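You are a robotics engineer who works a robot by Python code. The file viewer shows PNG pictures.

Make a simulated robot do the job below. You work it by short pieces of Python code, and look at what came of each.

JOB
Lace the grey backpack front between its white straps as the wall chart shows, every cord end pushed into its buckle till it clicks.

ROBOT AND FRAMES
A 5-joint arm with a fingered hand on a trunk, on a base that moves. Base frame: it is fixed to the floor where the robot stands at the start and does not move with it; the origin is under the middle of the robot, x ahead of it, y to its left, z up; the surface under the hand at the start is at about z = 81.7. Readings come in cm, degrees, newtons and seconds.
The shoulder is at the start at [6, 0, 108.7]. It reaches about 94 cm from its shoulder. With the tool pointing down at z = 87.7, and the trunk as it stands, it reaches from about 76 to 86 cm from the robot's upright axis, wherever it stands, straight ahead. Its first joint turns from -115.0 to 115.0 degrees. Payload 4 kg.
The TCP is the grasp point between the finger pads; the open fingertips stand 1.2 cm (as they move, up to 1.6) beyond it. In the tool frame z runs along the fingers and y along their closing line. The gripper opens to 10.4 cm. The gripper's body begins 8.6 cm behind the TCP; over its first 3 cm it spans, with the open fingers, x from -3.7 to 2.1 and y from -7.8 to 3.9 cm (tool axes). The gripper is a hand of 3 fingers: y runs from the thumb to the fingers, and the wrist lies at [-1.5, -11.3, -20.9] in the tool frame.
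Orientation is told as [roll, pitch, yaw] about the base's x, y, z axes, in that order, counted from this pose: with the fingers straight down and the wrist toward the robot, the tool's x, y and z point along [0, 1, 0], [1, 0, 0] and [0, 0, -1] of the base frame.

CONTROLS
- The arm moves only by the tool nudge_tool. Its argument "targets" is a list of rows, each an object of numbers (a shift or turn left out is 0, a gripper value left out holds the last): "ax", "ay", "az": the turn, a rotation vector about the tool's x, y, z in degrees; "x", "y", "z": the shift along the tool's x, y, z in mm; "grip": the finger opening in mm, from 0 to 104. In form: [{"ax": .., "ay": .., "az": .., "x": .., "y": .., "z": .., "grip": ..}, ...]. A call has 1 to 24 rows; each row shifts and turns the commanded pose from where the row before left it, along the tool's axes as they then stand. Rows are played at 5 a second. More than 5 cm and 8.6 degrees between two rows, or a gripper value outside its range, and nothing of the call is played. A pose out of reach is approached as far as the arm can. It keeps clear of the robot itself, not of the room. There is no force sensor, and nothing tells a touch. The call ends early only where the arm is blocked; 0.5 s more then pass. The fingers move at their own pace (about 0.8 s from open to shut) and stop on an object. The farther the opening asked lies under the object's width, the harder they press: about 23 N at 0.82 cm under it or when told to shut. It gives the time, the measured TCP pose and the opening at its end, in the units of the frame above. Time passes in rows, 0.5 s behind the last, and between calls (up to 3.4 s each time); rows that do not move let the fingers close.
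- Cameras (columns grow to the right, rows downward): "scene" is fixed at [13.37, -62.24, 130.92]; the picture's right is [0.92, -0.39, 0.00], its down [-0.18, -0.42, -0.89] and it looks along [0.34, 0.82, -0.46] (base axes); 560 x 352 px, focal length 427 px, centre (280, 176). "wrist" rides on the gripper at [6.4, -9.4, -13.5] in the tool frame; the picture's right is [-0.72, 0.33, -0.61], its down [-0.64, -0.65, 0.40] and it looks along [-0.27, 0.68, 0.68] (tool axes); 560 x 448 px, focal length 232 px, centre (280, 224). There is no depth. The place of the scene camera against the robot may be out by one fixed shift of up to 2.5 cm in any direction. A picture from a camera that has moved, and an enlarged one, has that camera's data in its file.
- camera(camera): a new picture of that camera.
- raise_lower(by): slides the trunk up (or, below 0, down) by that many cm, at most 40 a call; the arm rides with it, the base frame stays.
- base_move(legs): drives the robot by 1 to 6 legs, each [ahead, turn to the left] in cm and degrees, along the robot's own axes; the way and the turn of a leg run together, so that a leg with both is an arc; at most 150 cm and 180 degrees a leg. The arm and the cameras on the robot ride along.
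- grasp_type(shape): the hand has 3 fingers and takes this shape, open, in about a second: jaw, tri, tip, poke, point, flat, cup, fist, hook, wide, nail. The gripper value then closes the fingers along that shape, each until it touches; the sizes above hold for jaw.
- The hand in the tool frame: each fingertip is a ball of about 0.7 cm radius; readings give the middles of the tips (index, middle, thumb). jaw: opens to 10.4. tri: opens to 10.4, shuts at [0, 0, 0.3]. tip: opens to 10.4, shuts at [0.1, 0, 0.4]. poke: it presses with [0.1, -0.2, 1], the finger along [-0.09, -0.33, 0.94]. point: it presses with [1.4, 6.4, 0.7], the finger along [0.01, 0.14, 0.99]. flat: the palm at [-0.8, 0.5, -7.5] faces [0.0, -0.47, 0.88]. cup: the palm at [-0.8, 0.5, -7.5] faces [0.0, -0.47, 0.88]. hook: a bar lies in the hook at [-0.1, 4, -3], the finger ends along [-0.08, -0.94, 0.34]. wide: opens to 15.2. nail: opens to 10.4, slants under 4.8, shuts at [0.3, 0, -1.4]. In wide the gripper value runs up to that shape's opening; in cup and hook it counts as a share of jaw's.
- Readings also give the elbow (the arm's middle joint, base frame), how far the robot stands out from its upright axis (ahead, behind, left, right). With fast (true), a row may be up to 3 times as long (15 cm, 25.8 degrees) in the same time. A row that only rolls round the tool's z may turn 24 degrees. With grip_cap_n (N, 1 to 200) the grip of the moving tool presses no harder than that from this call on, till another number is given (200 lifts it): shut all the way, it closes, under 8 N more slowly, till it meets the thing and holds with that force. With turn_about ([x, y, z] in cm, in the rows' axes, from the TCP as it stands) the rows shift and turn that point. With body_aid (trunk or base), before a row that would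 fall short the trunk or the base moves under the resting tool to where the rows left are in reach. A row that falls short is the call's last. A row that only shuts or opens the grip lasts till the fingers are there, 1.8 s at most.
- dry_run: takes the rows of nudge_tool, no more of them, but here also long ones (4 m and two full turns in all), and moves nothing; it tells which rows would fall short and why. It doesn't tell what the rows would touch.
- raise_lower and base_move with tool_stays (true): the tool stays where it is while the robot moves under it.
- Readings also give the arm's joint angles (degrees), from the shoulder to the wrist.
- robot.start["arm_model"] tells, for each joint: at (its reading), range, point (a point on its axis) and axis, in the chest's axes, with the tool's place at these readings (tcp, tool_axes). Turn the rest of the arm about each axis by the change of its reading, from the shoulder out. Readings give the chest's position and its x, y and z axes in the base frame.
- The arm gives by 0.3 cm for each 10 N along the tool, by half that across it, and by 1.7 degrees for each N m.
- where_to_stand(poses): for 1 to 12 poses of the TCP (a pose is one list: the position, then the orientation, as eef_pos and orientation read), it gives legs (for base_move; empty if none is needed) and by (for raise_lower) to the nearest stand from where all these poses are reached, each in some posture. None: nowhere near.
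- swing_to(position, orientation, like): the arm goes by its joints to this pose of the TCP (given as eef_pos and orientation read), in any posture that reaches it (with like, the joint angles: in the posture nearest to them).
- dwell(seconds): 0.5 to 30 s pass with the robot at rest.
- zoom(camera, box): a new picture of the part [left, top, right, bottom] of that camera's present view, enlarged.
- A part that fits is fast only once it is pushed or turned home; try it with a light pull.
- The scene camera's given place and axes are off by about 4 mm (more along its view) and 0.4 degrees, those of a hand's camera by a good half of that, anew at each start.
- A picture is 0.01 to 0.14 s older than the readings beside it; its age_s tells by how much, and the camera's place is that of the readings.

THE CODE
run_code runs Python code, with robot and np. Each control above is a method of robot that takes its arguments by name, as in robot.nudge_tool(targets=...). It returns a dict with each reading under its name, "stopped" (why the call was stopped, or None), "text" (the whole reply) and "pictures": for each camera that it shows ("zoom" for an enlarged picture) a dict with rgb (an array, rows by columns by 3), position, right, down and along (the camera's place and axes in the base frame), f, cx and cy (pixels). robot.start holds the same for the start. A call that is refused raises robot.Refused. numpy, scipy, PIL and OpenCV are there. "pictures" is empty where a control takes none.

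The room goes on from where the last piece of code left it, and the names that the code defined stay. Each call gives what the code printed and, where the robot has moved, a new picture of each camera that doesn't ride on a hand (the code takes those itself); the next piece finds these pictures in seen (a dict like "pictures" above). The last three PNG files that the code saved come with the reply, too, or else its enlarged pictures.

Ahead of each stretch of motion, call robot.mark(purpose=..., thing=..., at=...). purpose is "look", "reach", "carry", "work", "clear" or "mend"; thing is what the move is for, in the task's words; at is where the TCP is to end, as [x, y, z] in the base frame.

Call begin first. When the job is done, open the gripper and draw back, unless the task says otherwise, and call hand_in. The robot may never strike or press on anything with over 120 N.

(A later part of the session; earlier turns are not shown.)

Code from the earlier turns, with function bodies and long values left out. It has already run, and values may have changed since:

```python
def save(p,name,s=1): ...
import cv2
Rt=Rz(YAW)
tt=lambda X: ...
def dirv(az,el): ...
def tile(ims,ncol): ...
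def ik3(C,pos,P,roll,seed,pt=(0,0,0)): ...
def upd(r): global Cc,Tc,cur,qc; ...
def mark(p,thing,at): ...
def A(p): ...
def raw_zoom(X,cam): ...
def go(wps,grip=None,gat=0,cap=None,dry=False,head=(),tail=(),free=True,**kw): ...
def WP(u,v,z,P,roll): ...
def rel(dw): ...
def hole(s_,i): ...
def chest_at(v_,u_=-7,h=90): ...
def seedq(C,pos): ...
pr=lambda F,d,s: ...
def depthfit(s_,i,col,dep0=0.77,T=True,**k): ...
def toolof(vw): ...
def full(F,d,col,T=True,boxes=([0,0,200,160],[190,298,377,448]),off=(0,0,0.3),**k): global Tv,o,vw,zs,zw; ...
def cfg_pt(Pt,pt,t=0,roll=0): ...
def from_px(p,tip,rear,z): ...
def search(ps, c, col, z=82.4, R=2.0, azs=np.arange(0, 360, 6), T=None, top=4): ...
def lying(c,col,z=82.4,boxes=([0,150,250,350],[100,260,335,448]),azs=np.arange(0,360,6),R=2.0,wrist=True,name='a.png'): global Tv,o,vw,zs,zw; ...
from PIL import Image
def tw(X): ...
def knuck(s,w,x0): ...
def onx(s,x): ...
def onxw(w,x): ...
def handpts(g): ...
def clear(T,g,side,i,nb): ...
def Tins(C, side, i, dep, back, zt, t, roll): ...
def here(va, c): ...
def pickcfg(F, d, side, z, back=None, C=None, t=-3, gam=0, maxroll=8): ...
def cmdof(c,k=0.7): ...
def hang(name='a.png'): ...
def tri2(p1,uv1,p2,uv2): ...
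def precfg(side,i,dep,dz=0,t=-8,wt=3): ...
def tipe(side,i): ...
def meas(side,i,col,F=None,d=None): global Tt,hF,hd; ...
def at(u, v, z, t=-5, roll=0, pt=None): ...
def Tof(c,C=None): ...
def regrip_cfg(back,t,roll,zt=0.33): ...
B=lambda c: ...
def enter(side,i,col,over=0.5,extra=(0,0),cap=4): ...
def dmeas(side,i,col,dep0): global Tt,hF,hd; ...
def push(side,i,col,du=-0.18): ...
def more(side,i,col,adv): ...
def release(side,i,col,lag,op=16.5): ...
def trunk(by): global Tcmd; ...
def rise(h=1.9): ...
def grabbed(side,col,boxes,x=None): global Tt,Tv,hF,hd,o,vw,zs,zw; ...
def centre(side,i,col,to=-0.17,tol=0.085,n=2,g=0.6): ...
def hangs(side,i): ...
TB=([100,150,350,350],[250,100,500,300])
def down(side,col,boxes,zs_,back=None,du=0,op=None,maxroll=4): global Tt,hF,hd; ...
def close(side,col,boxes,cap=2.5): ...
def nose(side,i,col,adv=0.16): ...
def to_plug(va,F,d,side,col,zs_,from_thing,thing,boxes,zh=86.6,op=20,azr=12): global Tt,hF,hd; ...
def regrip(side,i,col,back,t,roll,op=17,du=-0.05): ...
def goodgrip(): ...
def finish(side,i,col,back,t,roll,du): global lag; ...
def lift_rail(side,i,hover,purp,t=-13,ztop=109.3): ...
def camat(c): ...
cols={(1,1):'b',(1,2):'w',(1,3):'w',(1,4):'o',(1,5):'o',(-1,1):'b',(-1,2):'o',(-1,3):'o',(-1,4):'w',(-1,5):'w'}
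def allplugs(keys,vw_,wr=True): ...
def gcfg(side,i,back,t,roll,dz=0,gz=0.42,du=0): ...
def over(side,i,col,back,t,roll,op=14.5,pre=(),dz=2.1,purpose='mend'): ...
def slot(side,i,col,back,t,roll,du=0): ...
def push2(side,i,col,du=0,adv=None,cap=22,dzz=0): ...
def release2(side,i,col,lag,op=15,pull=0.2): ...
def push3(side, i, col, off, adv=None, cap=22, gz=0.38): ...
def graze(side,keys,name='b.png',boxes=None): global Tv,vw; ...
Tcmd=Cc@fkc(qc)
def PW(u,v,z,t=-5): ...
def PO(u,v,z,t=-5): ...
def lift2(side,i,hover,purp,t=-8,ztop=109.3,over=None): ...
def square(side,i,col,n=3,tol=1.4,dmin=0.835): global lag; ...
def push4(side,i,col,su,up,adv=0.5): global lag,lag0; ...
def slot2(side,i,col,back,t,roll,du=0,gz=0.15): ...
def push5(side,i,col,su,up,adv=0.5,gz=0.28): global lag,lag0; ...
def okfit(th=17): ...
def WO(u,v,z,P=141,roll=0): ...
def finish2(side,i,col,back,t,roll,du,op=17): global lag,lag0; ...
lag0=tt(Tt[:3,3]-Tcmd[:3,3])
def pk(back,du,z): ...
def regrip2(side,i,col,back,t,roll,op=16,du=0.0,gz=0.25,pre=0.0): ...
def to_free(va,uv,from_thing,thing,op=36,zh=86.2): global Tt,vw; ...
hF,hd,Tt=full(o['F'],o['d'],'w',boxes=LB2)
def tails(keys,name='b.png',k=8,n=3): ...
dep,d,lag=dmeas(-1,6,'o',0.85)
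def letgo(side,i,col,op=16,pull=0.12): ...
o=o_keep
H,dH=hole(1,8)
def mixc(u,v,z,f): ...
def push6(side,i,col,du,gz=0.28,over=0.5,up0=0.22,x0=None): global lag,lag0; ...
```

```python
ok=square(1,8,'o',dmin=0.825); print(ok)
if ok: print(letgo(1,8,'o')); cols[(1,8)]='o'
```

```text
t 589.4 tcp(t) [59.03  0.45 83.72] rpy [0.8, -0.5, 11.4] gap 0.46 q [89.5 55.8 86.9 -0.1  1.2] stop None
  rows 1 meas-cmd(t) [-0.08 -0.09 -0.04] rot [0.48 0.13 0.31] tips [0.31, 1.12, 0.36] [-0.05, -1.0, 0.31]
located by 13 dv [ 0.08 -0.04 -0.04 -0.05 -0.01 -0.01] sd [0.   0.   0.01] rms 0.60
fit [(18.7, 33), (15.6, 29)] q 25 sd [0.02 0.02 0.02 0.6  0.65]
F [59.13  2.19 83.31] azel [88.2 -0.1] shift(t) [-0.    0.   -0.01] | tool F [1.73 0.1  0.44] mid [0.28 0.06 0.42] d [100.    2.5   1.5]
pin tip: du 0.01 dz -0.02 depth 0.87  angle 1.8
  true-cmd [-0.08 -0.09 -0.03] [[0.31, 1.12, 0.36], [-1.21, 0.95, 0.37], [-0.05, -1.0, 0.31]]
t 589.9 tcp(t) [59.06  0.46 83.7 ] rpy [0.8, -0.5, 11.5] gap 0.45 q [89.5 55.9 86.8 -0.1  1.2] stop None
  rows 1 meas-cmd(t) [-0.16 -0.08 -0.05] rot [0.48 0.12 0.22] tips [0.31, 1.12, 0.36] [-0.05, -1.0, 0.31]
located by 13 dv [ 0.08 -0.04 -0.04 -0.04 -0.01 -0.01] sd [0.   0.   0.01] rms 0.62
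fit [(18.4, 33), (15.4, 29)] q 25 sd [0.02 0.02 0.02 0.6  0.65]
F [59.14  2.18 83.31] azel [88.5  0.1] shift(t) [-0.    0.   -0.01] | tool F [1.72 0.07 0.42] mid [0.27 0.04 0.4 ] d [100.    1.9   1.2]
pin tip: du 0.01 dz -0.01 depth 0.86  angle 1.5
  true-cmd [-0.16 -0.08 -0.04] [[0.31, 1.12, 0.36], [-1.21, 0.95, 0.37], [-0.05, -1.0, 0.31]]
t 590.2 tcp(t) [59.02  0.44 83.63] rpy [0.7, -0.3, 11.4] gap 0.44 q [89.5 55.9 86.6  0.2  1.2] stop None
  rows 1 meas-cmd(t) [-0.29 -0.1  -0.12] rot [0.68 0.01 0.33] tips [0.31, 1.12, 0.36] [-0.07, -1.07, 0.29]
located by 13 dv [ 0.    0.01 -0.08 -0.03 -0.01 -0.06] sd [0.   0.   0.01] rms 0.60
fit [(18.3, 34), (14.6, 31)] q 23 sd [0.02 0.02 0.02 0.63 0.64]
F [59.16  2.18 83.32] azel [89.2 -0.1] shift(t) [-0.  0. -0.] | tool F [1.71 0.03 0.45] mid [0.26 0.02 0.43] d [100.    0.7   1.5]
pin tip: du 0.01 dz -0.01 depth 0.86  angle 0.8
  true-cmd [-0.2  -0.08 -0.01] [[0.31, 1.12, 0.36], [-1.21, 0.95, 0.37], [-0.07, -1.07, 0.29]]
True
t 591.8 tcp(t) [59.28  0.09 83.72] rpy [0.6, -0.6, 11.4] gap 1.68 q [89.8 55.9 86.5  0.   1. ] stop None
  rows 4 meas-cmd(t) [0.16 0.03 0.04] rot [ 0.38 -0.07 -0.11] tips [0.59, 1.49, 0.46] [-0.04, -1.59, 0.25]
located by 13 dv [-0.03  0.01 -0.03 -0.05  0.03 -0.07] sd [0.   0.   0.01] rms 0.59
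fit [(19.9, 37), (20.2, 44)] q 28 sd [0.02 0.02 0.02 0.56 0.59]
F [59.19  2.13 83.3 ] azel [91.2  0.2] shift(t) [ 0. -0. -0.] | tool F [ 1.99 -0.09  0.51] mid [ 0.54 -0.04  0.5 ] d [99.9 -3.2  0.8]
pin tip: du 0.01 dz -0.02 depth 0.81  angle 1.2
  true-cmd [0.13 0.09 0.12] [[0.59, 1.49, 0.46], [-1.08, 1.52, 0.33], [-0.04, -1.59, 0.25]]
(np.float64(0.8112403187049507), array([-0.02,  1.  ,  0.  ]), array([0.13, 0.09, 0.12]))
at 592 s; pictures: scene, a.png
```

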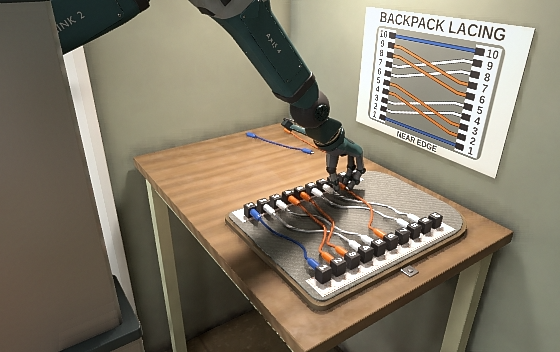

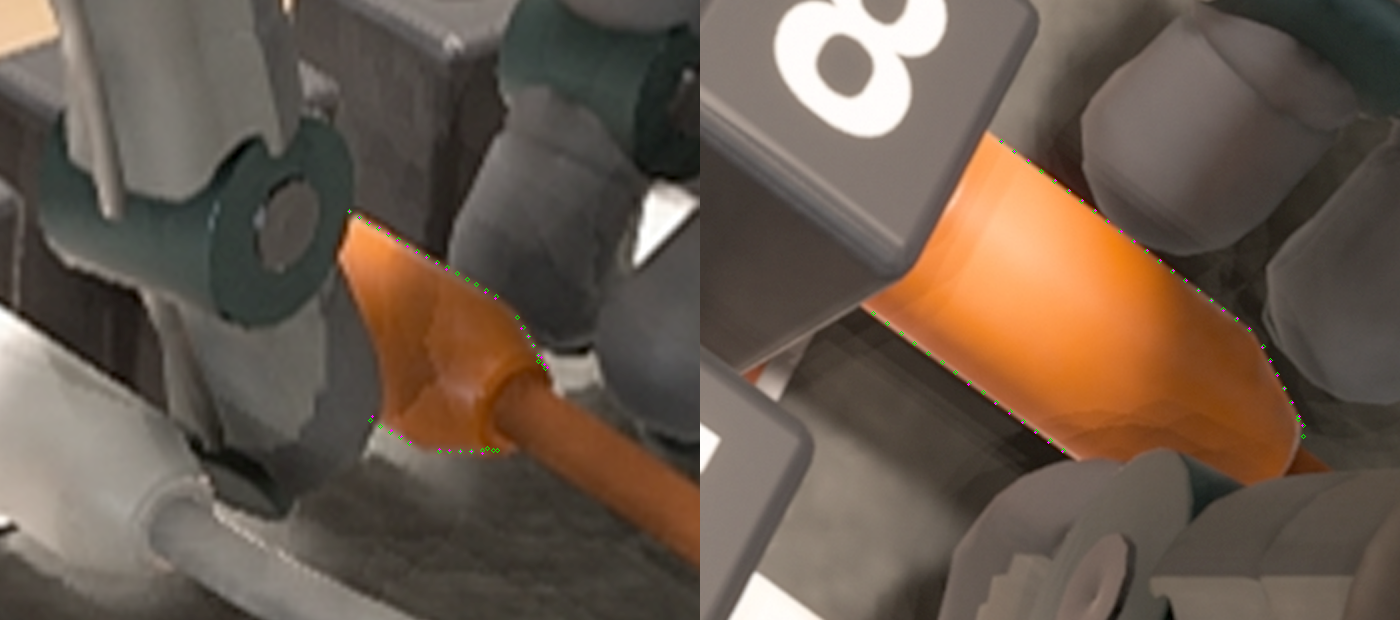

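```python
lag0=tt(Tt[:3,3]-Tcmd[:3,3])
go([rel(Rt@[-0.12,0.2,-0.1])],step=0.3,ease=False,free=False,cap=22,tail=[dict(grip=0)])
go([rel(Rt@[-0.08,0.48,0.1])],step=0.25,ease=False,free=False,cap=22)
dep,d,lag=dmeas(1,8,'o',0.85); print('lag',lag-lag0)
```

```text
t 592.8 tcp(t) [58.94  0.3  83.61] rpy [0.7, -0.6, 11.4] gap 0.83 q [89.6 55.8 86.9 -0.3  1.2] stop None
  rows 2 meas-cmd(t) [-0.06  0.04  0.03] rot [0.38 0.06 0.04] tips [0.56, 1.05, 0.41] [0.01, -1.16, 0.26]
t 593.7 tcp(t) [59.05  0.51 83.74] rpy [0.7, -0.7, 11.5] gap 0.65 q [89.4 55.6 87.1 -0.4  1.1] stop None
  rows 2 meas-cmd(t) [ 0.13 -0.23  0.06] rot [0.28 0.05 0.36] tips [0.98, 1.08, 0.39] [0.02, -0.96, 0.22]
located by 12 dv [-0.15 -0.14 -0.11 -0.04 -0.15 -0.02] sd [0.   0.01 0.01] rms 0.80
fit [(15.8, 31), (13.9, 28)] q 21 sd [0.02 0.07 0.02 0.86 0.96]
F [59.15  2.14 83.32] azel [90.3 -0.8] shift(t) [0.01 0.   0.  ] | tool F [1.7  0.05 0.53] mid [0.25 0.06 0.5 ] d [100.   -1.1   2.7]
pin tip: du -0.00 dz -0.02 depth 0.82  angle 0.9
  true-cmd [ 0.17 -0.31  0.15] [[0.98, 1.08, 0.39], [-1.11, 0.95, 0.31], [0.02, -0.96, 0.22]]
lag [ 0.04 -0.39  0.03]
at 594 s; pictures: scene, a.png
```

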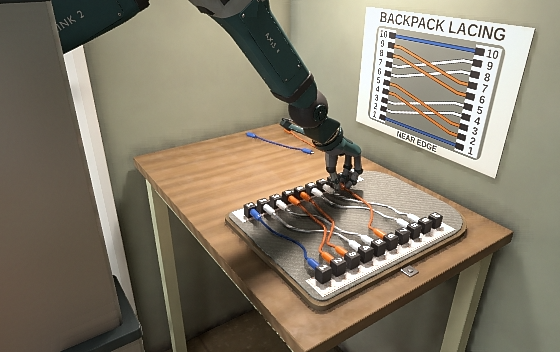

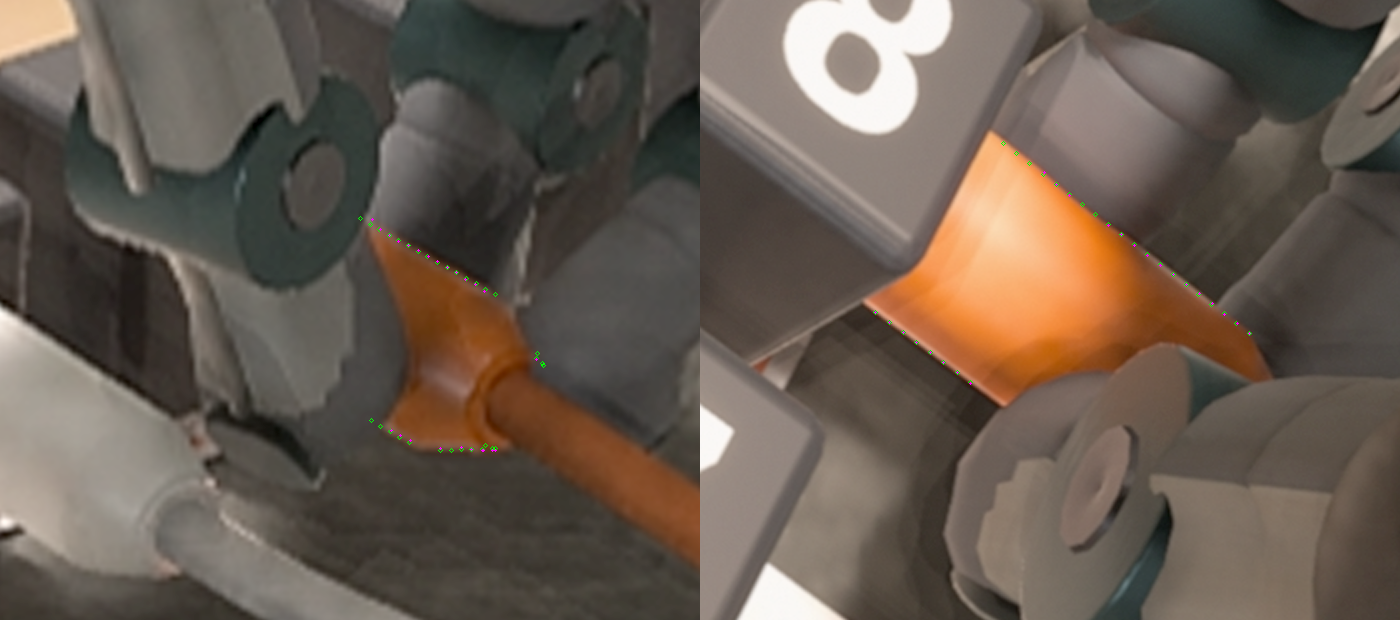

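```python
print(letgo(1,8,'o',pull=-0.05)); tails([(1,7),(1,8)])
```

```text
t 595.2 tcp(t) [59.04  0.56 83.65] rpy [0.8, -0.7, 11.4] gap 1.63 q [89.4 55.8 86.8 -0.4  1.3] stop None
  rows 3 meas-cmd(t) [ 0.05  0.18 -0.05] rot [0.28 0.1  0.2 ] tips [0.63, 1.53, 0.33] [0.01, -1.62, 0.36]
located by 13 dv [-0.02  0.11  0.02 -0.05  0.09 -0.04] sd [0.   0.   0.01] rms 0.62
fit [(22.7, 50), (16.4, 39)] q 26 sd [0.02 0.02 0.02 0.58 0.57]
F [59.15  2.15 83.32] azel [88.4 -0.3] shift(t) [ 0. -0. -0.] | tool F [1.51 0.01 0.49] mid [ 0.06 -0.02  0.46] d [100.    2.1   1.9]
pin tip: du 0.02 dz -0.02 depth 0.83  angle 1.6
  true-cmd [0.14 0.25 0.09] [[0.63, 1.53, 0.33], [-1.02, 1.53, 0.38], [0.01, -1.62, 0.36]]
(np.float64(0.8264216971646215), array([ 0.03,  1.  , -0.  ]), array([0.14, 0.25, 0.09]))
at 595 s; pictures: scene, a.png, b.png
```

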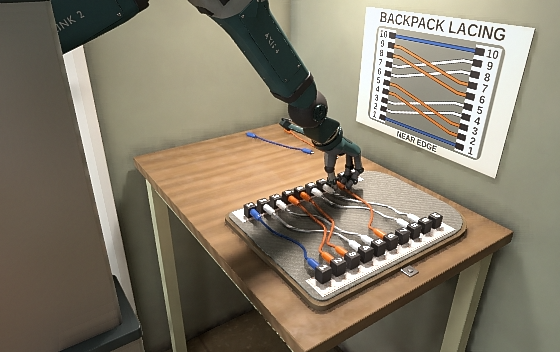

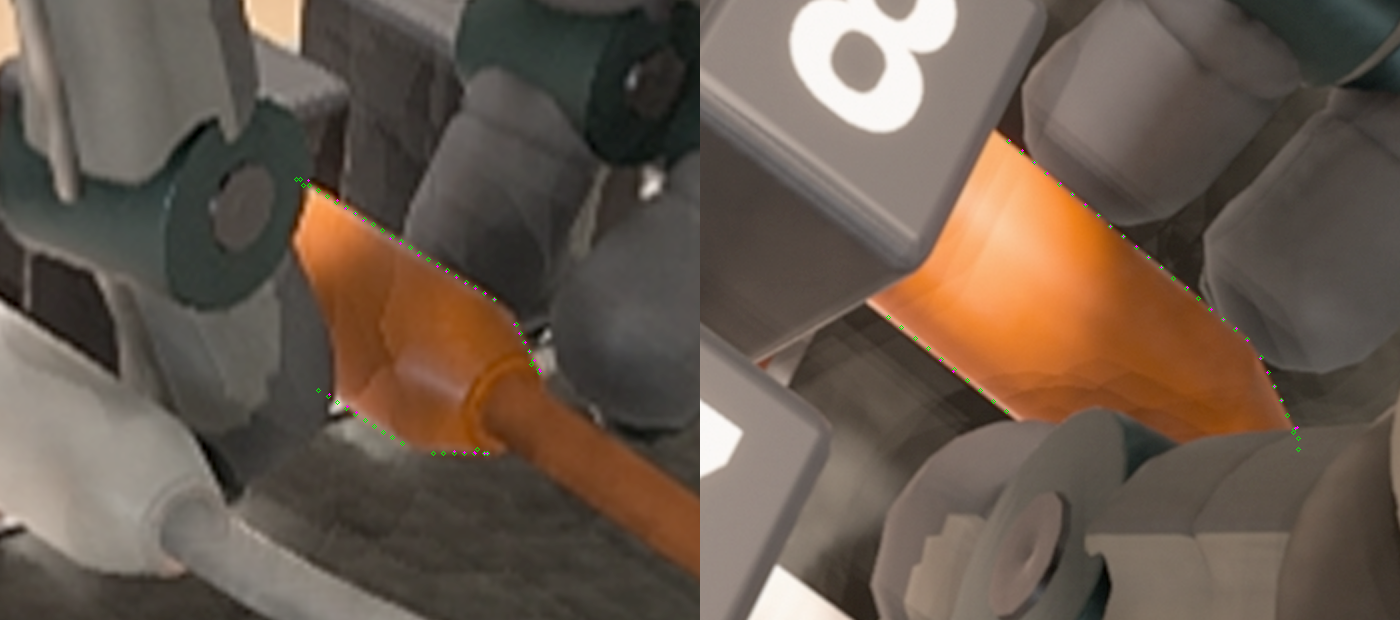

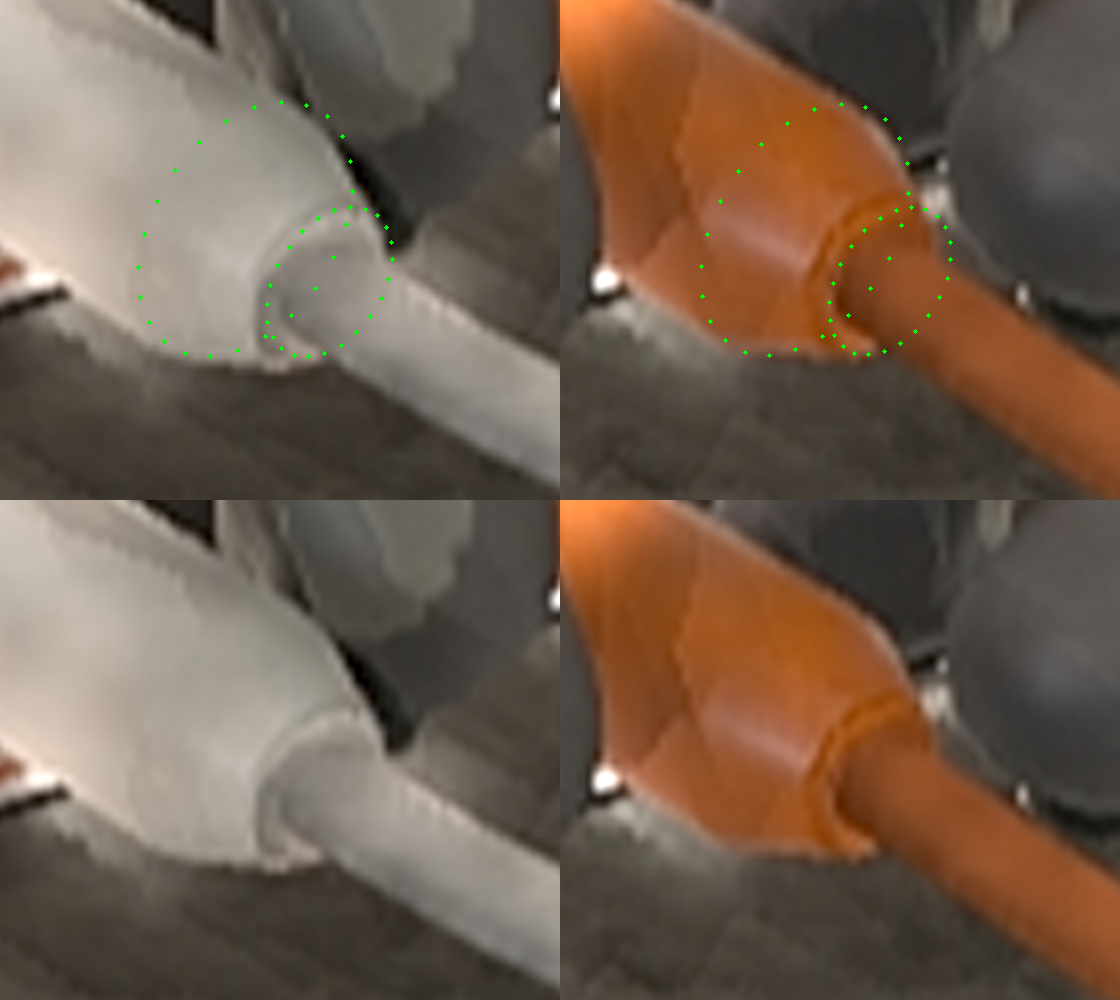

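```python
Fo=Rt@[72.83,17.55,80.62]; do=Rt@dirv(-91,0); print(tt(do), Cc[2,3])
for dzc in (0,-3,-6):
  for v in (8,11.5):
    for t in (-3,-6,-9):
        C=chest_at(v); C[2,3]+=dzc; print(dzc,v,t,end=' '); cp=pickcfg(Fo,do,-1,81.17,back=1.7,C=C,t=t,maxroll=4)
        q,e=ik3(C,cp[:3],cp[3],cp[4],seedq(C,cp[:3])); q2,e2=ik3(C,cp[:3]+[0,0,5],cp[3],cp[4],q); print('    ',np.round(q,1),round(e2,2))
```

```text
[-0.02 -1.    0.  ] 114.46
0 8 -3 pick roll 0 in-hand yaw -3.7 err 0.00
     [87.3 84.6 31.8 23.6  0. ] 0.0
0 8 -6 pick roll 0 in-hand yaw -3.7 err 0.00
     [87.3 81.5 39.4 16.1  0. ] 0.0
0 8 -9 pick roll 0 in-hand yaw -3.6 err 0.00
     [87.3 79.5 44.9  9.6  0. ] 0.0
0 11.5 -3 pick roll 0 in-hand yaw -1.2 err 0.00
     [89.8 83.9 33.2 22.9  0. ] 0.0
0 11.5 -6 pick roll 0 in-hand yaw -1.2 err 0.00
     [89.8 81.  40.4 15.6  0. ] 0.0
0 11.5 -9 pick roll 0 in-hand yaw -1.2 err 0.00
     [89.8 79.  45.8  9.2  0. ] 0.0
-3 8 -3 pick roll 0 in-hand yaw -3.7 err 0.00
     [87.3 79.9 36.2 23.9  0. ] 0.0
-3 8 -6 pick roll 0 in-hand yaw -3.7 err 0.00
     [87.3 77.2 42.9 16.9  0. ] 0.0
-3 8 -9 pick roll 0 in-hand yaw -3.6 err 0.00
     [87.3 75.3 48.2 10.6  0. ] 0.0
-3 11.5 -3 pick roll 0 in-hand yaw -1.2 err 0.00
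     [89.8 79.3 37.4 23.3  0. ] 0.0
-3 11.5 -6 pick roll 0 in-hand yaw -1.2 err 0.00
     [89.8 76.7 43.9 16.4  0. ] 0.0
-3 11.5 -9 pick roll 0 in-hand yaw -1.2 err 0.00
     [89.8 74.9 49.  10.2  0. ] 0.0
-6 8 -3 pick roll 0 in-hand yaw -3.7 err 0.00
     [87.3 76.  39.  25.   0. ] 0.0
-6 8 -6 pick roll 0 in-hand yaw -3.7 err 0.00
     [87.3 73.4 45.4 18.2  0. ] 0.0
-6 8 -9 pick roll 0 in-hand yaw -3.6 err 0.00
     [87.3 71.5 50.5 12.   0. ] 0.0
-6 11.5 -3 pick roll 0 in-hand yaw -1.2 err 0.00
     [89.8 75.4 40.1 24.5  0. ] 0.0
-6 11.5 -6 pick roll 0 in-hand yaw -1.2 err 0.00
     [89.8 73.  46.3 17.8  0. ] 0.0
-6 11.5 -9 pick roll 0 in-hand yaw -1.2 err 0.00
     [89.8 71.1 51.2 11.6  0. ] 0.0
at 595 s; pictures: none, as the robot has not moved
```

```python
to_plug(10.5,Fo,do,-1,'o',81.19,'orange cord end in left buckle 8','orange cord end for right buckle 7',TB)
```

```text
pick roll 0 in-hand yaw -1.9 err 0.00
t 596.9 tcp(t) [72.52  1.24 86.47] rpy [0.4, -2.6, 12.5] gap 1.97 q [89.  76.6 38.7 25.1  0.5] stop None
  rows 6 meas-cmd(t) [-0.2   0.15 -0.11] rot [0.38 0.39 0.3 ] tips [0.58, 1.76, 0.4] [-0.02, -1.8, 0.36]
base [-7.18 10.22 90.18] asked 10.5 0.0 meas-cmd [ 0.06  0.09 -0.08]
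t 598.6 tcp(t) [72.63 19.39 86.49] rpy [0.3, -2.6, 12.7] gap 1.97 q [89.  76.5 39.  24.8  0.5] stop None
no features
fit [(69.8, 115), (46.3, 79)]
F [72.76 17.5  80.64] azel [-91.2  -0. ] shift(t) [ 0.05 -0.    0.01] | tool F [-2.09 -0.2   5.77] mid [-0.64 -0.15  5.78] d [-99.9  -3.6  -0.8]
at 599 s; pictures: scene, a.png
```

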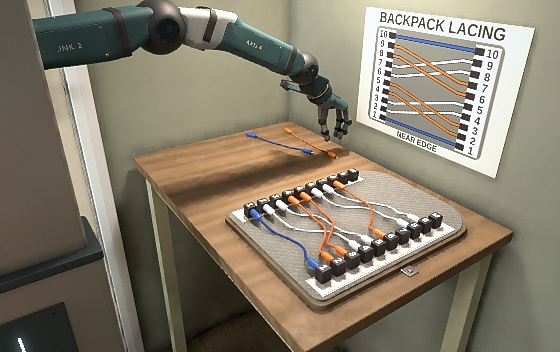

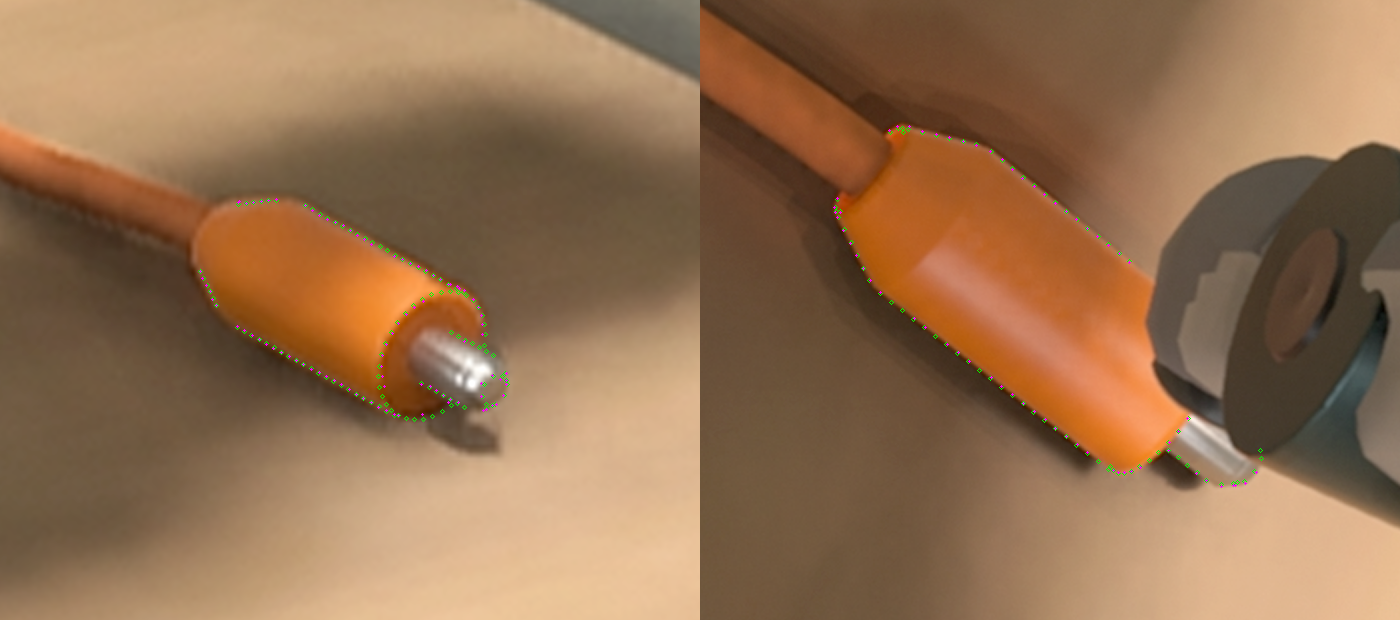

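```python
down(-1,'o',TB,81.17,back=1.75)
```

```text
pick roll 0 in-hand yaw -2.3 err 0.00
t 600.0 tcp(t) [72.65 19.23 81.32] rpy [0.3, -2.6, 12.7] gap 1.96 q [89.  84.8 31.1 24.4  0.4] stop None
  rows 5 meas-cmd(t) [-0.07  0.11  0.15] rot [0.38 0.33 0.19] tips [0.58, 1.76, 0.4] [-0.02, -1.8, 0.36]
located by 2 dv [-0.   -0.02 -0.02 -0.02  0.02  0.02] sd [0.03 0.04 0.02] rms 0.14
fit [(53.1, 106), (30.0, 56)] q 59 sd [0.02 0.03 0.02 0.35 0.35]
F [72.72 17.45 80.64] azel [-90.3  -1.2] shift(t) [ 0.01 -0.   -0.  ] | tool F [-1.83 -0.07  0.69] mid [-0.38 -0.04  0.66] d [-100.    -1.8    1.8]
[72.73 19.27 81.34] [72.73 19.12 81.17] [[0.58, 1.76, 0.4], [-1.13, 1.7, 0.38], [-0.02, -1.8, 0.36]]
at 600 s; pictures: scene, a.png
```

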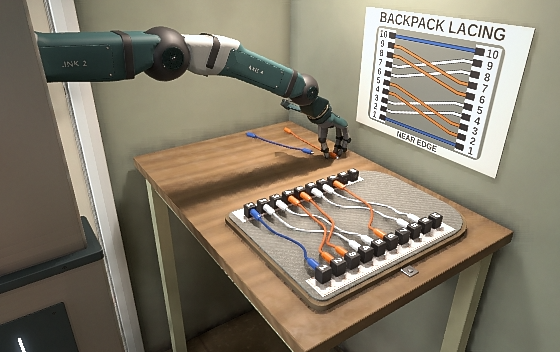

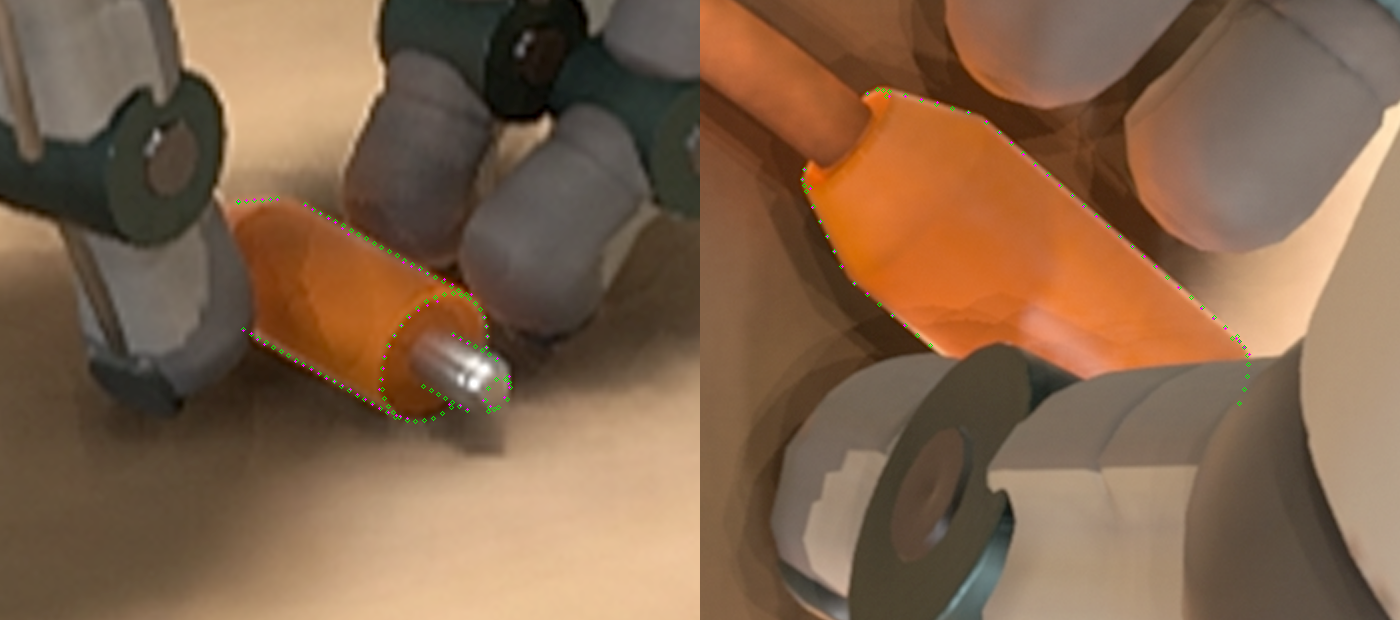

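```python
close(-1,'o',TB); goodgrip()
z=robot.zoom(camera='scene',box=[235,110,355,185])['pictures']['zoom']; save(z,'b.png',2)
p=A(z); 
```

```text
t 601.1 tcp(t) [72.62 19.27 81.37] rpy [0.3, -2.6, 12.7] gap 0.67 q [89.  84.7 31.2 24.4  0.5] stop None
  rows 1 meas-cmd(t) [-0.11  0.15  0.2 ] rot [0.38 0.33 0.19] tips [0.63, 0.86, 0.41] [-0.05, -1.45, 0.35]
located by 2 dv [-0.01 -0.02 -0.01 -0.03  0.05  0.03] sd [0.03 0.04 0.02] rms 0.22
fit [(50.1, 98), (13.4, 45)] q 42 sd [0.02 0.04 0.02 0.66 0.58]
fit [(48.2, 98), (6.7, 38)] q 35 sd [0.03 0.05 0.03 1.07 0.72]
fit [(48.4, 98), (13.6, 44)] q 41 sd [0.02 0.04 0.02 0.71 0.6 ]
F [72.66 17.48 80.66] azel [-85.3  -0.1] shift(t) [-0.03  0.02 -0.03] | tool F [-1.84 -0.06  0.68] mid [-0.39 -0.16  0.68] d [-99.8   7.    0.1]
[72.67 19.32 81.35] [72.73 19.12 81.17] [[0.63, 0.86, 0.41], [-1.17, 1.04, 0.33], [-0.05, -1.45, 0.35]]
grip ok True
at 601 s; pictures: scene, a.png, b.png
```

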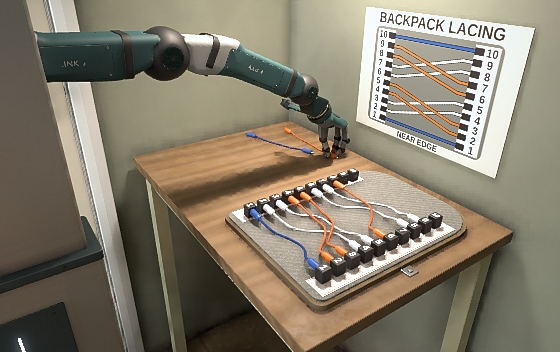

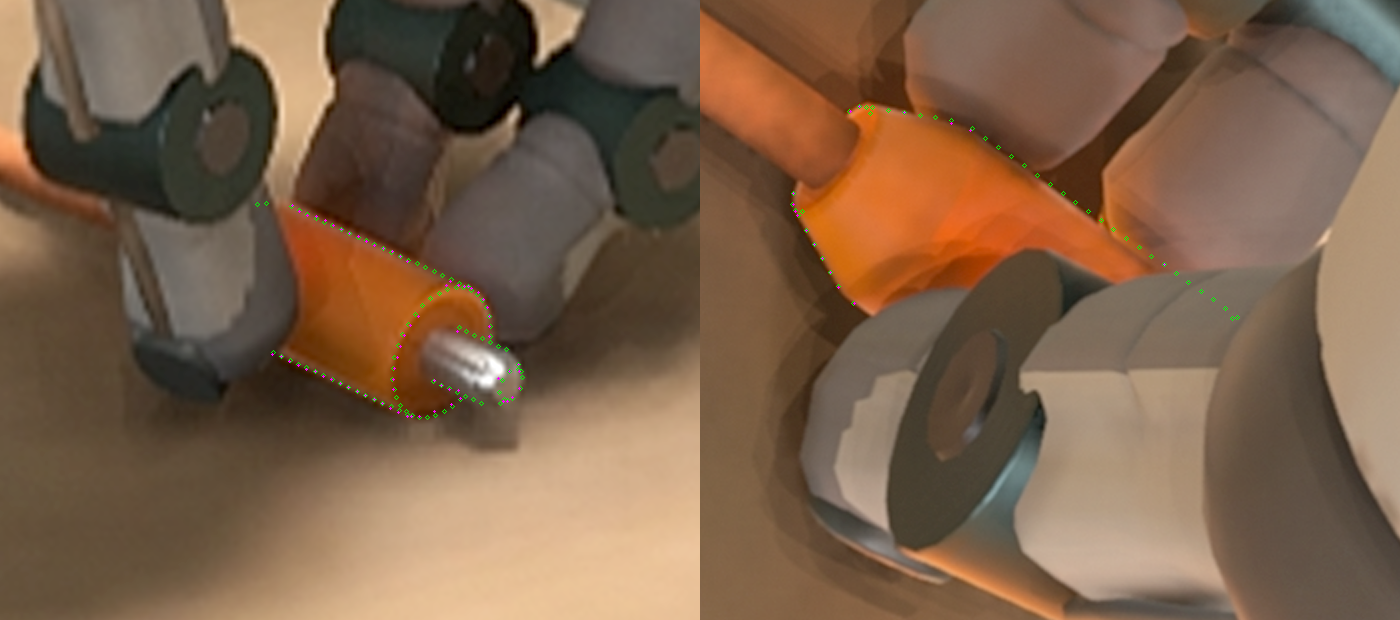

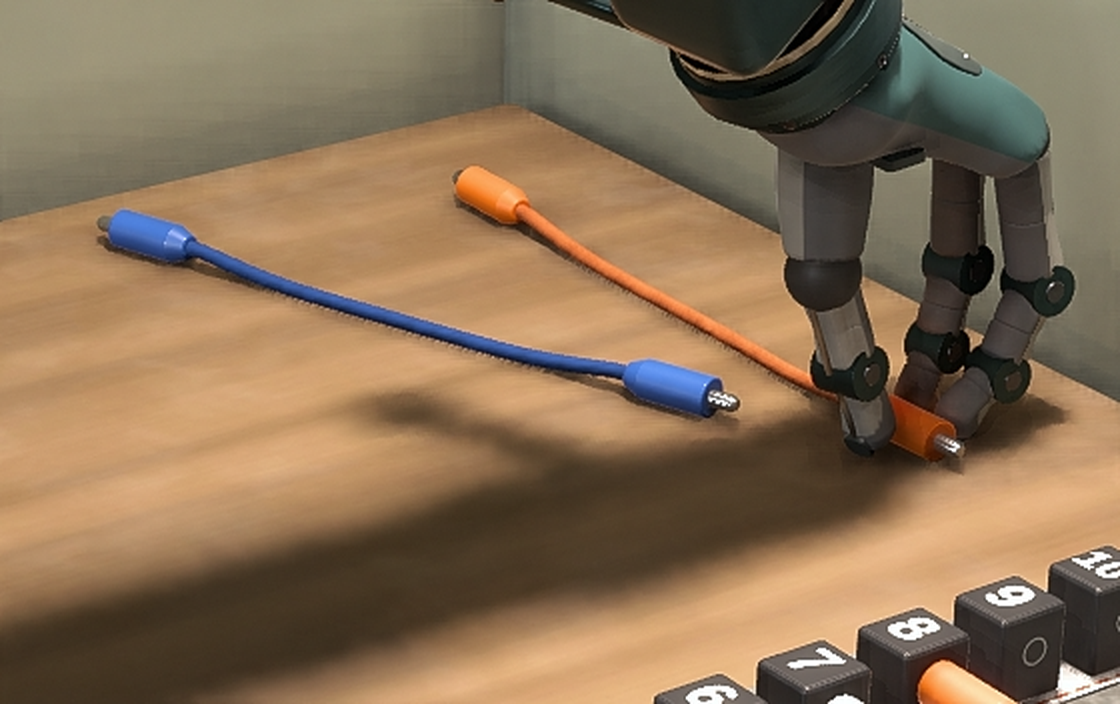

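```python
lift2(-1,7,(69.6,-6.5),'orange cord end to right buckle 7',t=-7,ztop=109.3,over=(72.6,31.0))
```

```text
-20.915257592837598 0.0021107364681092512
t 604.4 tcp(t) [ 69.35  24.64 109.35] rpy [0.1, -3.0, 17.0] gap 0.56 q [85.  51.9 48.6 39.5  0.2] stop None
  rows 14 meas-cmd(t) [ 0.09 -0.17  0.01] rot [0.02 0.09 0.19] tips [0.63, 0.97, 0.46] [0.13, -1.28, 0.33]
gap 0.56
base [ -6.93 -20.92  90.1 ] asked -21.2 -0.1 meas-cmd [-0.13 -0.05  0.06]
t 606.9 tcp(t) [ 69.41  -6.44 109.39] rpy [0.1, -3.0, 16.9] gap 0.77 q [85.  51.9 48.6 39.6  0.2] stop None
at 607 s; pictures: scene
```

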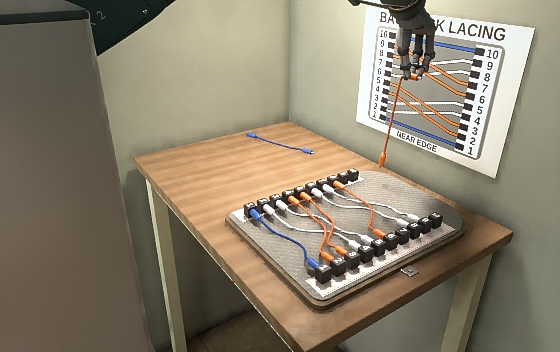

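```python
p1,p2=hang('b.png')
hF0,hd0=hF.copy(),hd.copy()
zw=raw_zoom(Tc[:3,:3]@(hF-1.4*hd)+Tc[:3,3],'wrist'); zs=raw_zoom(Tc[:3,:3]@(hF-1.4*hd)+Tc[:3,3],'scene')
Image.fromarray(tile([cv2.resize(zs['rgb'],None,fx=1.25,fy=1.25),cv2.resize(zw['rgb'],None,fx=1.25,fy=1.25)],2)).save('c.png'); print(cur['fingertips'])
```

```text
[[0.63, 0.97, 0.46], [-1.05, 1.02, 0.43], [0.0, -1.31, 0.28]]
at 609 s; pictures: b.png, c.png
```

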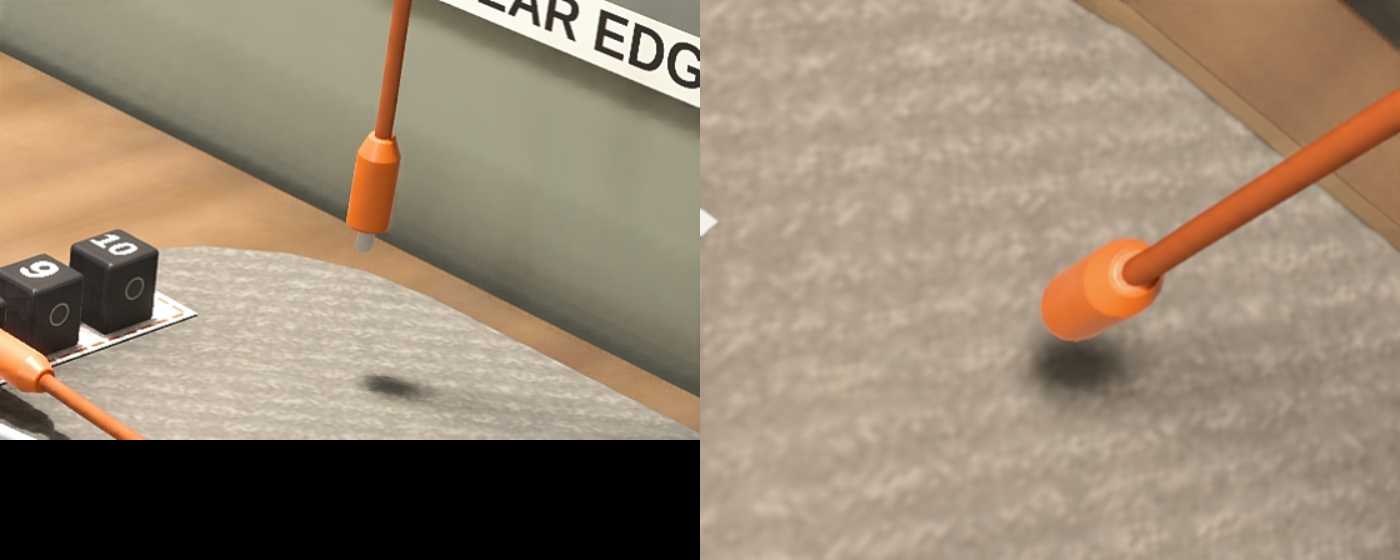

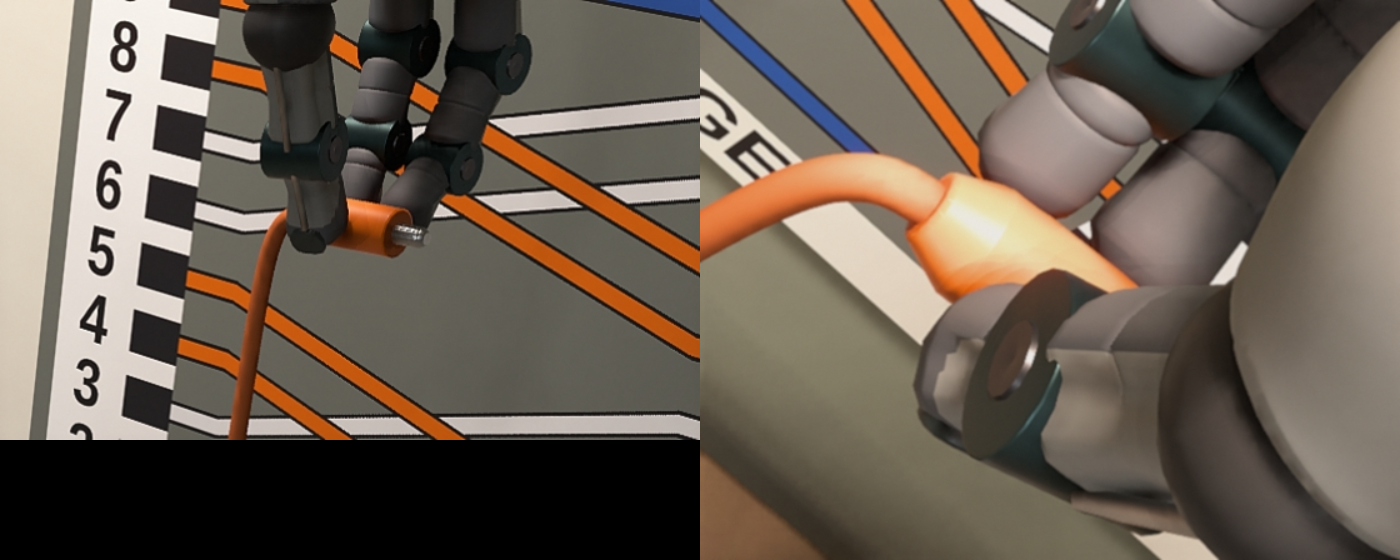

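```python
W=[WP(*w,140,0) for w in [(69.6,-7.2,105.6),(70.3,-13,101),(70.2,-17.3,95.5),(64.4,-17.8,90.3)]]; W[3][3]=138
c5=precfg(-1,7,-0.5,2.3,-7); c6=precfg(-1,7,-0.5,0,-7); print(precfg.m,tt(c6[:3]),c6[3:])
for c in (c5,c6): c[:3]-=Rt@[-0.07,0.1,0.04]
go(W+[c5,c6],step=1.9,free=False)
meas(-1,7,'o')
```

```text
0.0835241726009094 [ 56.04 -16.59  84.03] [135.98   0.81]
t 613.8 tcp(t) [ 56.   -16.63  84.04] rpy [0.7, -6.8, 8.0] gap 0.76 q [ 93.1  51.4  99.6 -14.8   1.1] stop None
  rows 22 meas-cmd(t) [-0.11  0.06  0.05] rot [0.2  0.15 0.23] tips [0.6, 0.99, 0.39] [0.01, -1.46, 0.21]
located by 6 dv [ 0.05  0.03 -0.12 -0.   -0.05 -0.18] sd [0.02 0.01 0.02] rms 0.69
fit [(47.7, 78), (18.0, 42)] q 48 sd [0.02 0.02 0.02 0.51 0.51]
F [ 55.9  -18.36  83.38] azel [-92.8  -0.1] shift(t) [ 0. -0. -0.] | tool F [-1.8  -0.13  0.72] mid [-0.35 -0.16  0.74] d [-100.     1.8   -1.1]
pin tip: du -0.10 dz 0.05 depth -0.56  angle 2.8
  true-cmd [-0.04  0.11  0.15] [[0.6, 0.99, 0.39], [-1.05, 1.02, 0.43], [0.01, -1.46, 0.21]]
at 614 s; pictures: scene, a.png
```

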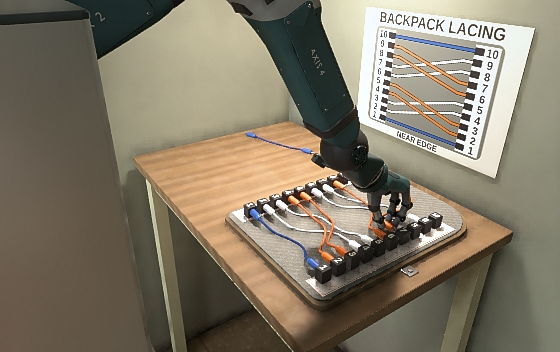

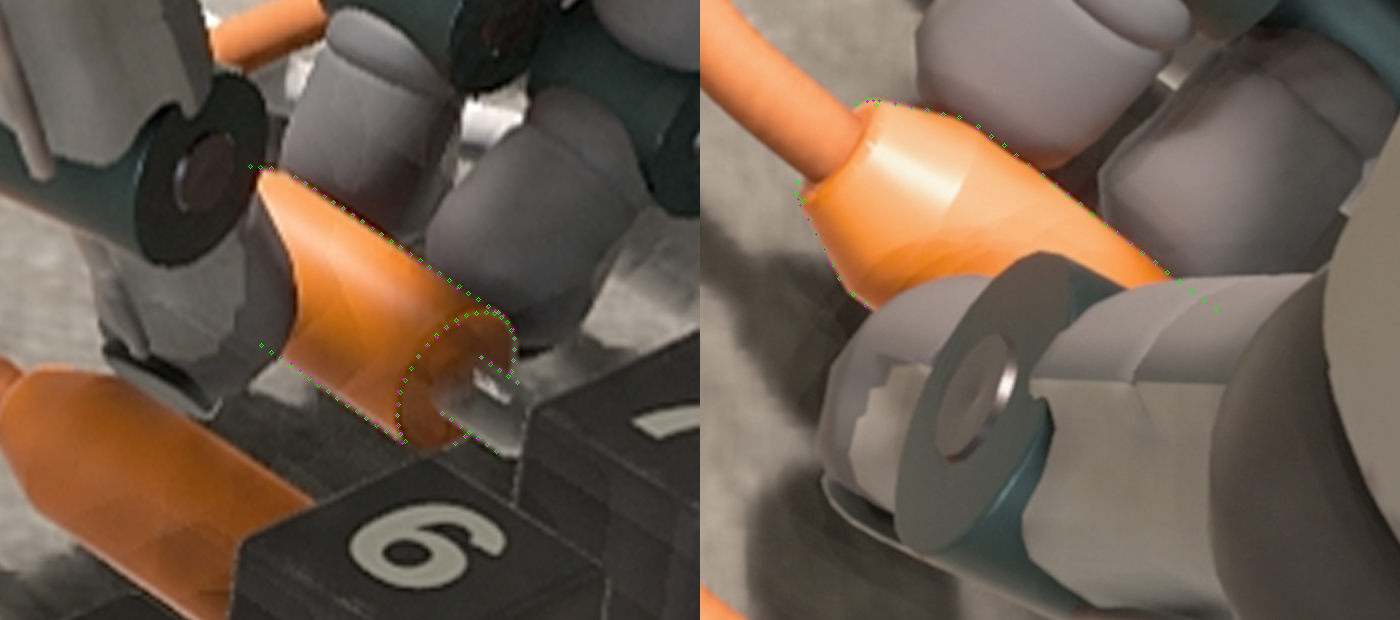

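```python
H,dH=hole(-1,7); mark('work','orange cord end into right buckle 7',H-2.0*dH+[0,0,0.5])
if centre(-1,7,'o',tol=0.07,g=0.8): enter(-1,7,'o',over=0.36,cap=3.5)
```

```text
t 614.6 tcp(t) [ 56.09 -17.16  84.04] rpy [0.6, -6.9, 7.8] gap 0.76 q [ 93.5  51.6  99.4 -14.8   0.9] stop None
  rows 2 meas-cmd(t) [-0.11 -0.08  0.11] rot [0.1  0.07 0.08] tips [0.6, 0.99, 0.39] [0.01, -1.46, 0.21]
located by 6 dv [ 0.08  0.    0.   -0.   -0.03 -0.09] sd [0.02 0.01 0.02] rms 0.54
fit [(26.6, 53), (18.5, 42)] q 31 sd [0.02 0.02 0.02 0.8  0.81]
F [ 55.91 -18.78  83.24] azel [-93.6   0.6] shift(t) [ 0. -0. -0.] | tool F [-1.82 -0.13  0.74] mid [-0.37 -0.15  0.76] d [-100.     0.9   -2. ]
pin tip: du -0.10 dz -0.07 depth -0.15  angle 3.7
  true-cmd [-0.12  0.11  0.08] [[0.6, 0.99, 0.39], [-1.05, 1.02, 0.43], [0.01, -1.46, 0.21]]
t 615.1 tcp(t) [ 56.02 -17.1   83.83] rpy [0.6, -6.9, 7.8] gap 0.76 q [ 93.5  51.8  99.1 -14.7   0.9] stop None
  rows 1 meas-cmd(t) [-0.28 -0.05 -0.14] rot [0.1  0.06 0.11] tips [0.6, 0.99, 0.39] [0.01, -1.35, 0.34]
located by 6 dv [ 0.07  0.04 -0.   -0.   -0.05 -0.1 ] sd [0.02 0.01 0.02] rms 0.53
fit [(27.4, 48), (20.7, 40)] q 35 sd [0.02 0.02 0.02 0.94 1.05]
F [ 56.04 -18.81  83.23] azel [-92.1   2.1] shift(t) [ 0. -0.  0.] | tool F [-1.8  -0.1   0.71] mid [-0.35 -0.16  0.78] d [-99.8   3.9  -4.4]
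pin tip: du 0.06 dz -0.06 depth -0.12  angle 3.0
  true-cmd [-0.11  0.03  0.  ] [[0.6, 0.99, 0.39], [-1.05, 1.02, 0.43], [0.01, -1.35, 0.34]]
t 616.0 tcp(t) [ 56.19 -17.39  84.11] rpy [0.7, -6.8, 7.3] gap 0.64 q [ 93.8  51.6  99.2 -14.6   1. ] stop None
  rows 3 meas-cmd(t) [-0.05  0.14  0.12] rot [0.2  0.16 0.17] tips [0.65, 0.91, 0.39] [0.08, -1.28, 0.21]
located by 6 dv [ 0.05 -0.14 -0.09  0.01 -0.01 -0.11] sd [0.02 0.01 0.02] rms 0.74
fit [(26.8, 45), (13.3, 29)] q 29 sd [0.02 0.02 0.02 0.73 0.67]
F [ 56.   -19.05  83.31] azel [-94.4   2.2] shift(t) [-0. -0. -0.] | tool F [-1.74 -0.15  0.74] mid [-0.29 -0.15  0.81] d [-99.9   0.5  -5. ]
pin tip: du -0.02 dz 0.01 depth 0.13  angle 4.9
  true-cmd [-0.05  0.2   0.09] [[0.65, 0.91, 0.39], [-1.05, 1.02, 0.43], [0.08, -1.28, 0.21]]
at 616 s; pictures: scene, a.png
```

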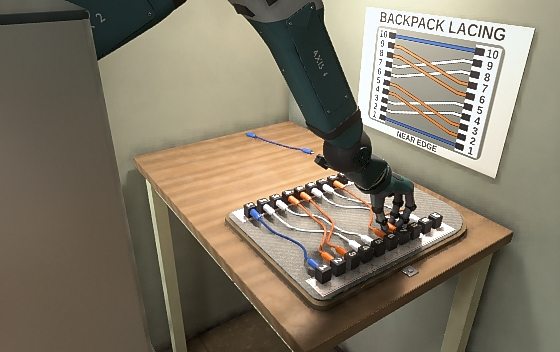

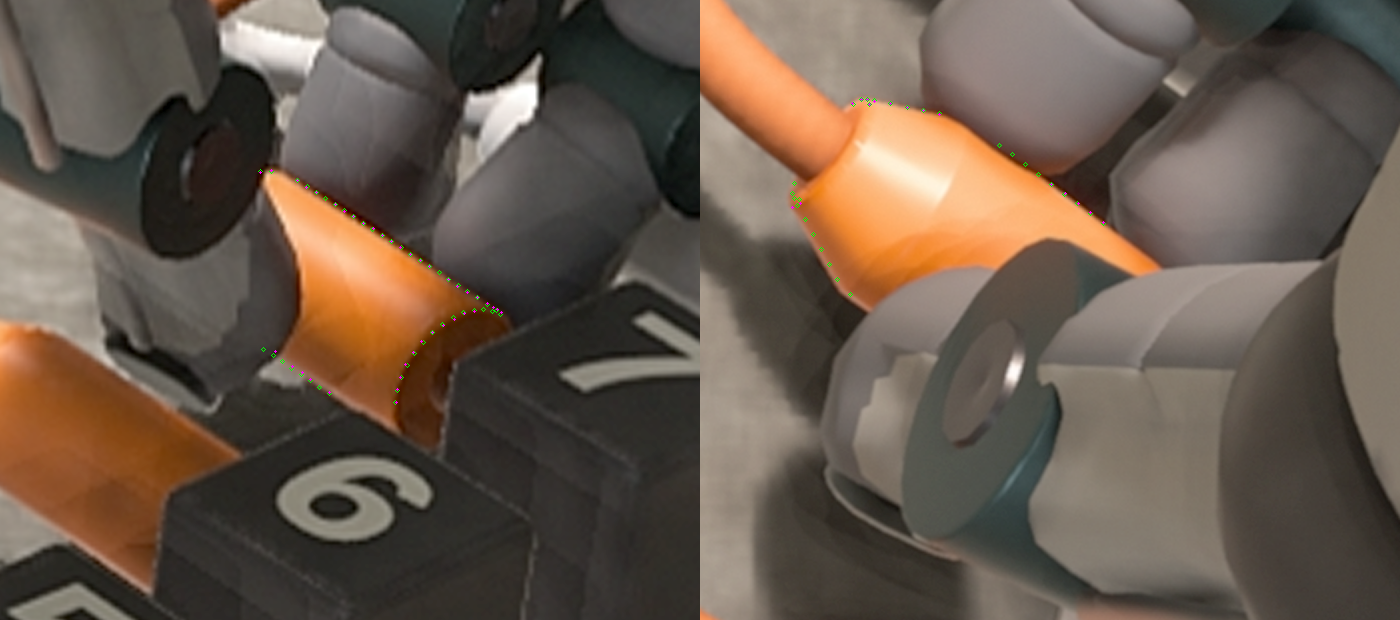

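```python
regrip2(-1,7,'o',2.25,-7,-5,op=15,pre=0.1,du=-0.08)
```

```text
t 617.3 tcp(t) [ 56.16 -17.74  83.93] rpy [0.6, -6.8, 7.4] gap 1.31 q [ 94.   51.6  99.2 -14.6   0.8] stop None
  rows 3 meas-cmd(t) [-0.08 -0.12 -0.09] rot [ 0.2   0.1  -0.03] tips [0.63, 1.37, 0.45] [0.11, -1.72, 0.27]
t 618.6 tcp(t) [ 55.92 -16.75  83.58] rpy [-3.5, -6.7, 13.0] gap 1.28 q [ 92.9  52.   99.2 -15.1  -4.9] stop None
  rows 4 meas-cmd(t) [-0.13  0.04  0.16] rot [ 0.17 -0.01  0.08] tips [0.6, 1.44, 0.43] [-0.02, -1.57, 0.36]
located by 6 dv [-0.12 -0.02 -0.03 -0.05  0.    0.05] sd [0.02 0.01 0.02] rms 0.60
fit [(33.4, 54), (21.5, 47)] q 40 sd [0.02 0.02 0.02 0.41 0.33]
F [ 56.04 -19.08  83.2 ] azel [-94.7   5. ] shift(t) [ 0.01 -0.    0.  ] | tool F [-2.31 -0.01  0.6 ] mid [-0.87  0.12  0.65] d [-99.5  -9.   -3.8]
pin tip: du 0.02 dz -0.05 depth 0.15  angle 6.8
  true-cmd [-0.1   0.05  0.24] [[0.6, 1.44, 0.43], [-1.06, 1.42, 0.28], [-0.02, -1.57, 0.36]]
at 619 s; pictures: scene, a.png
```

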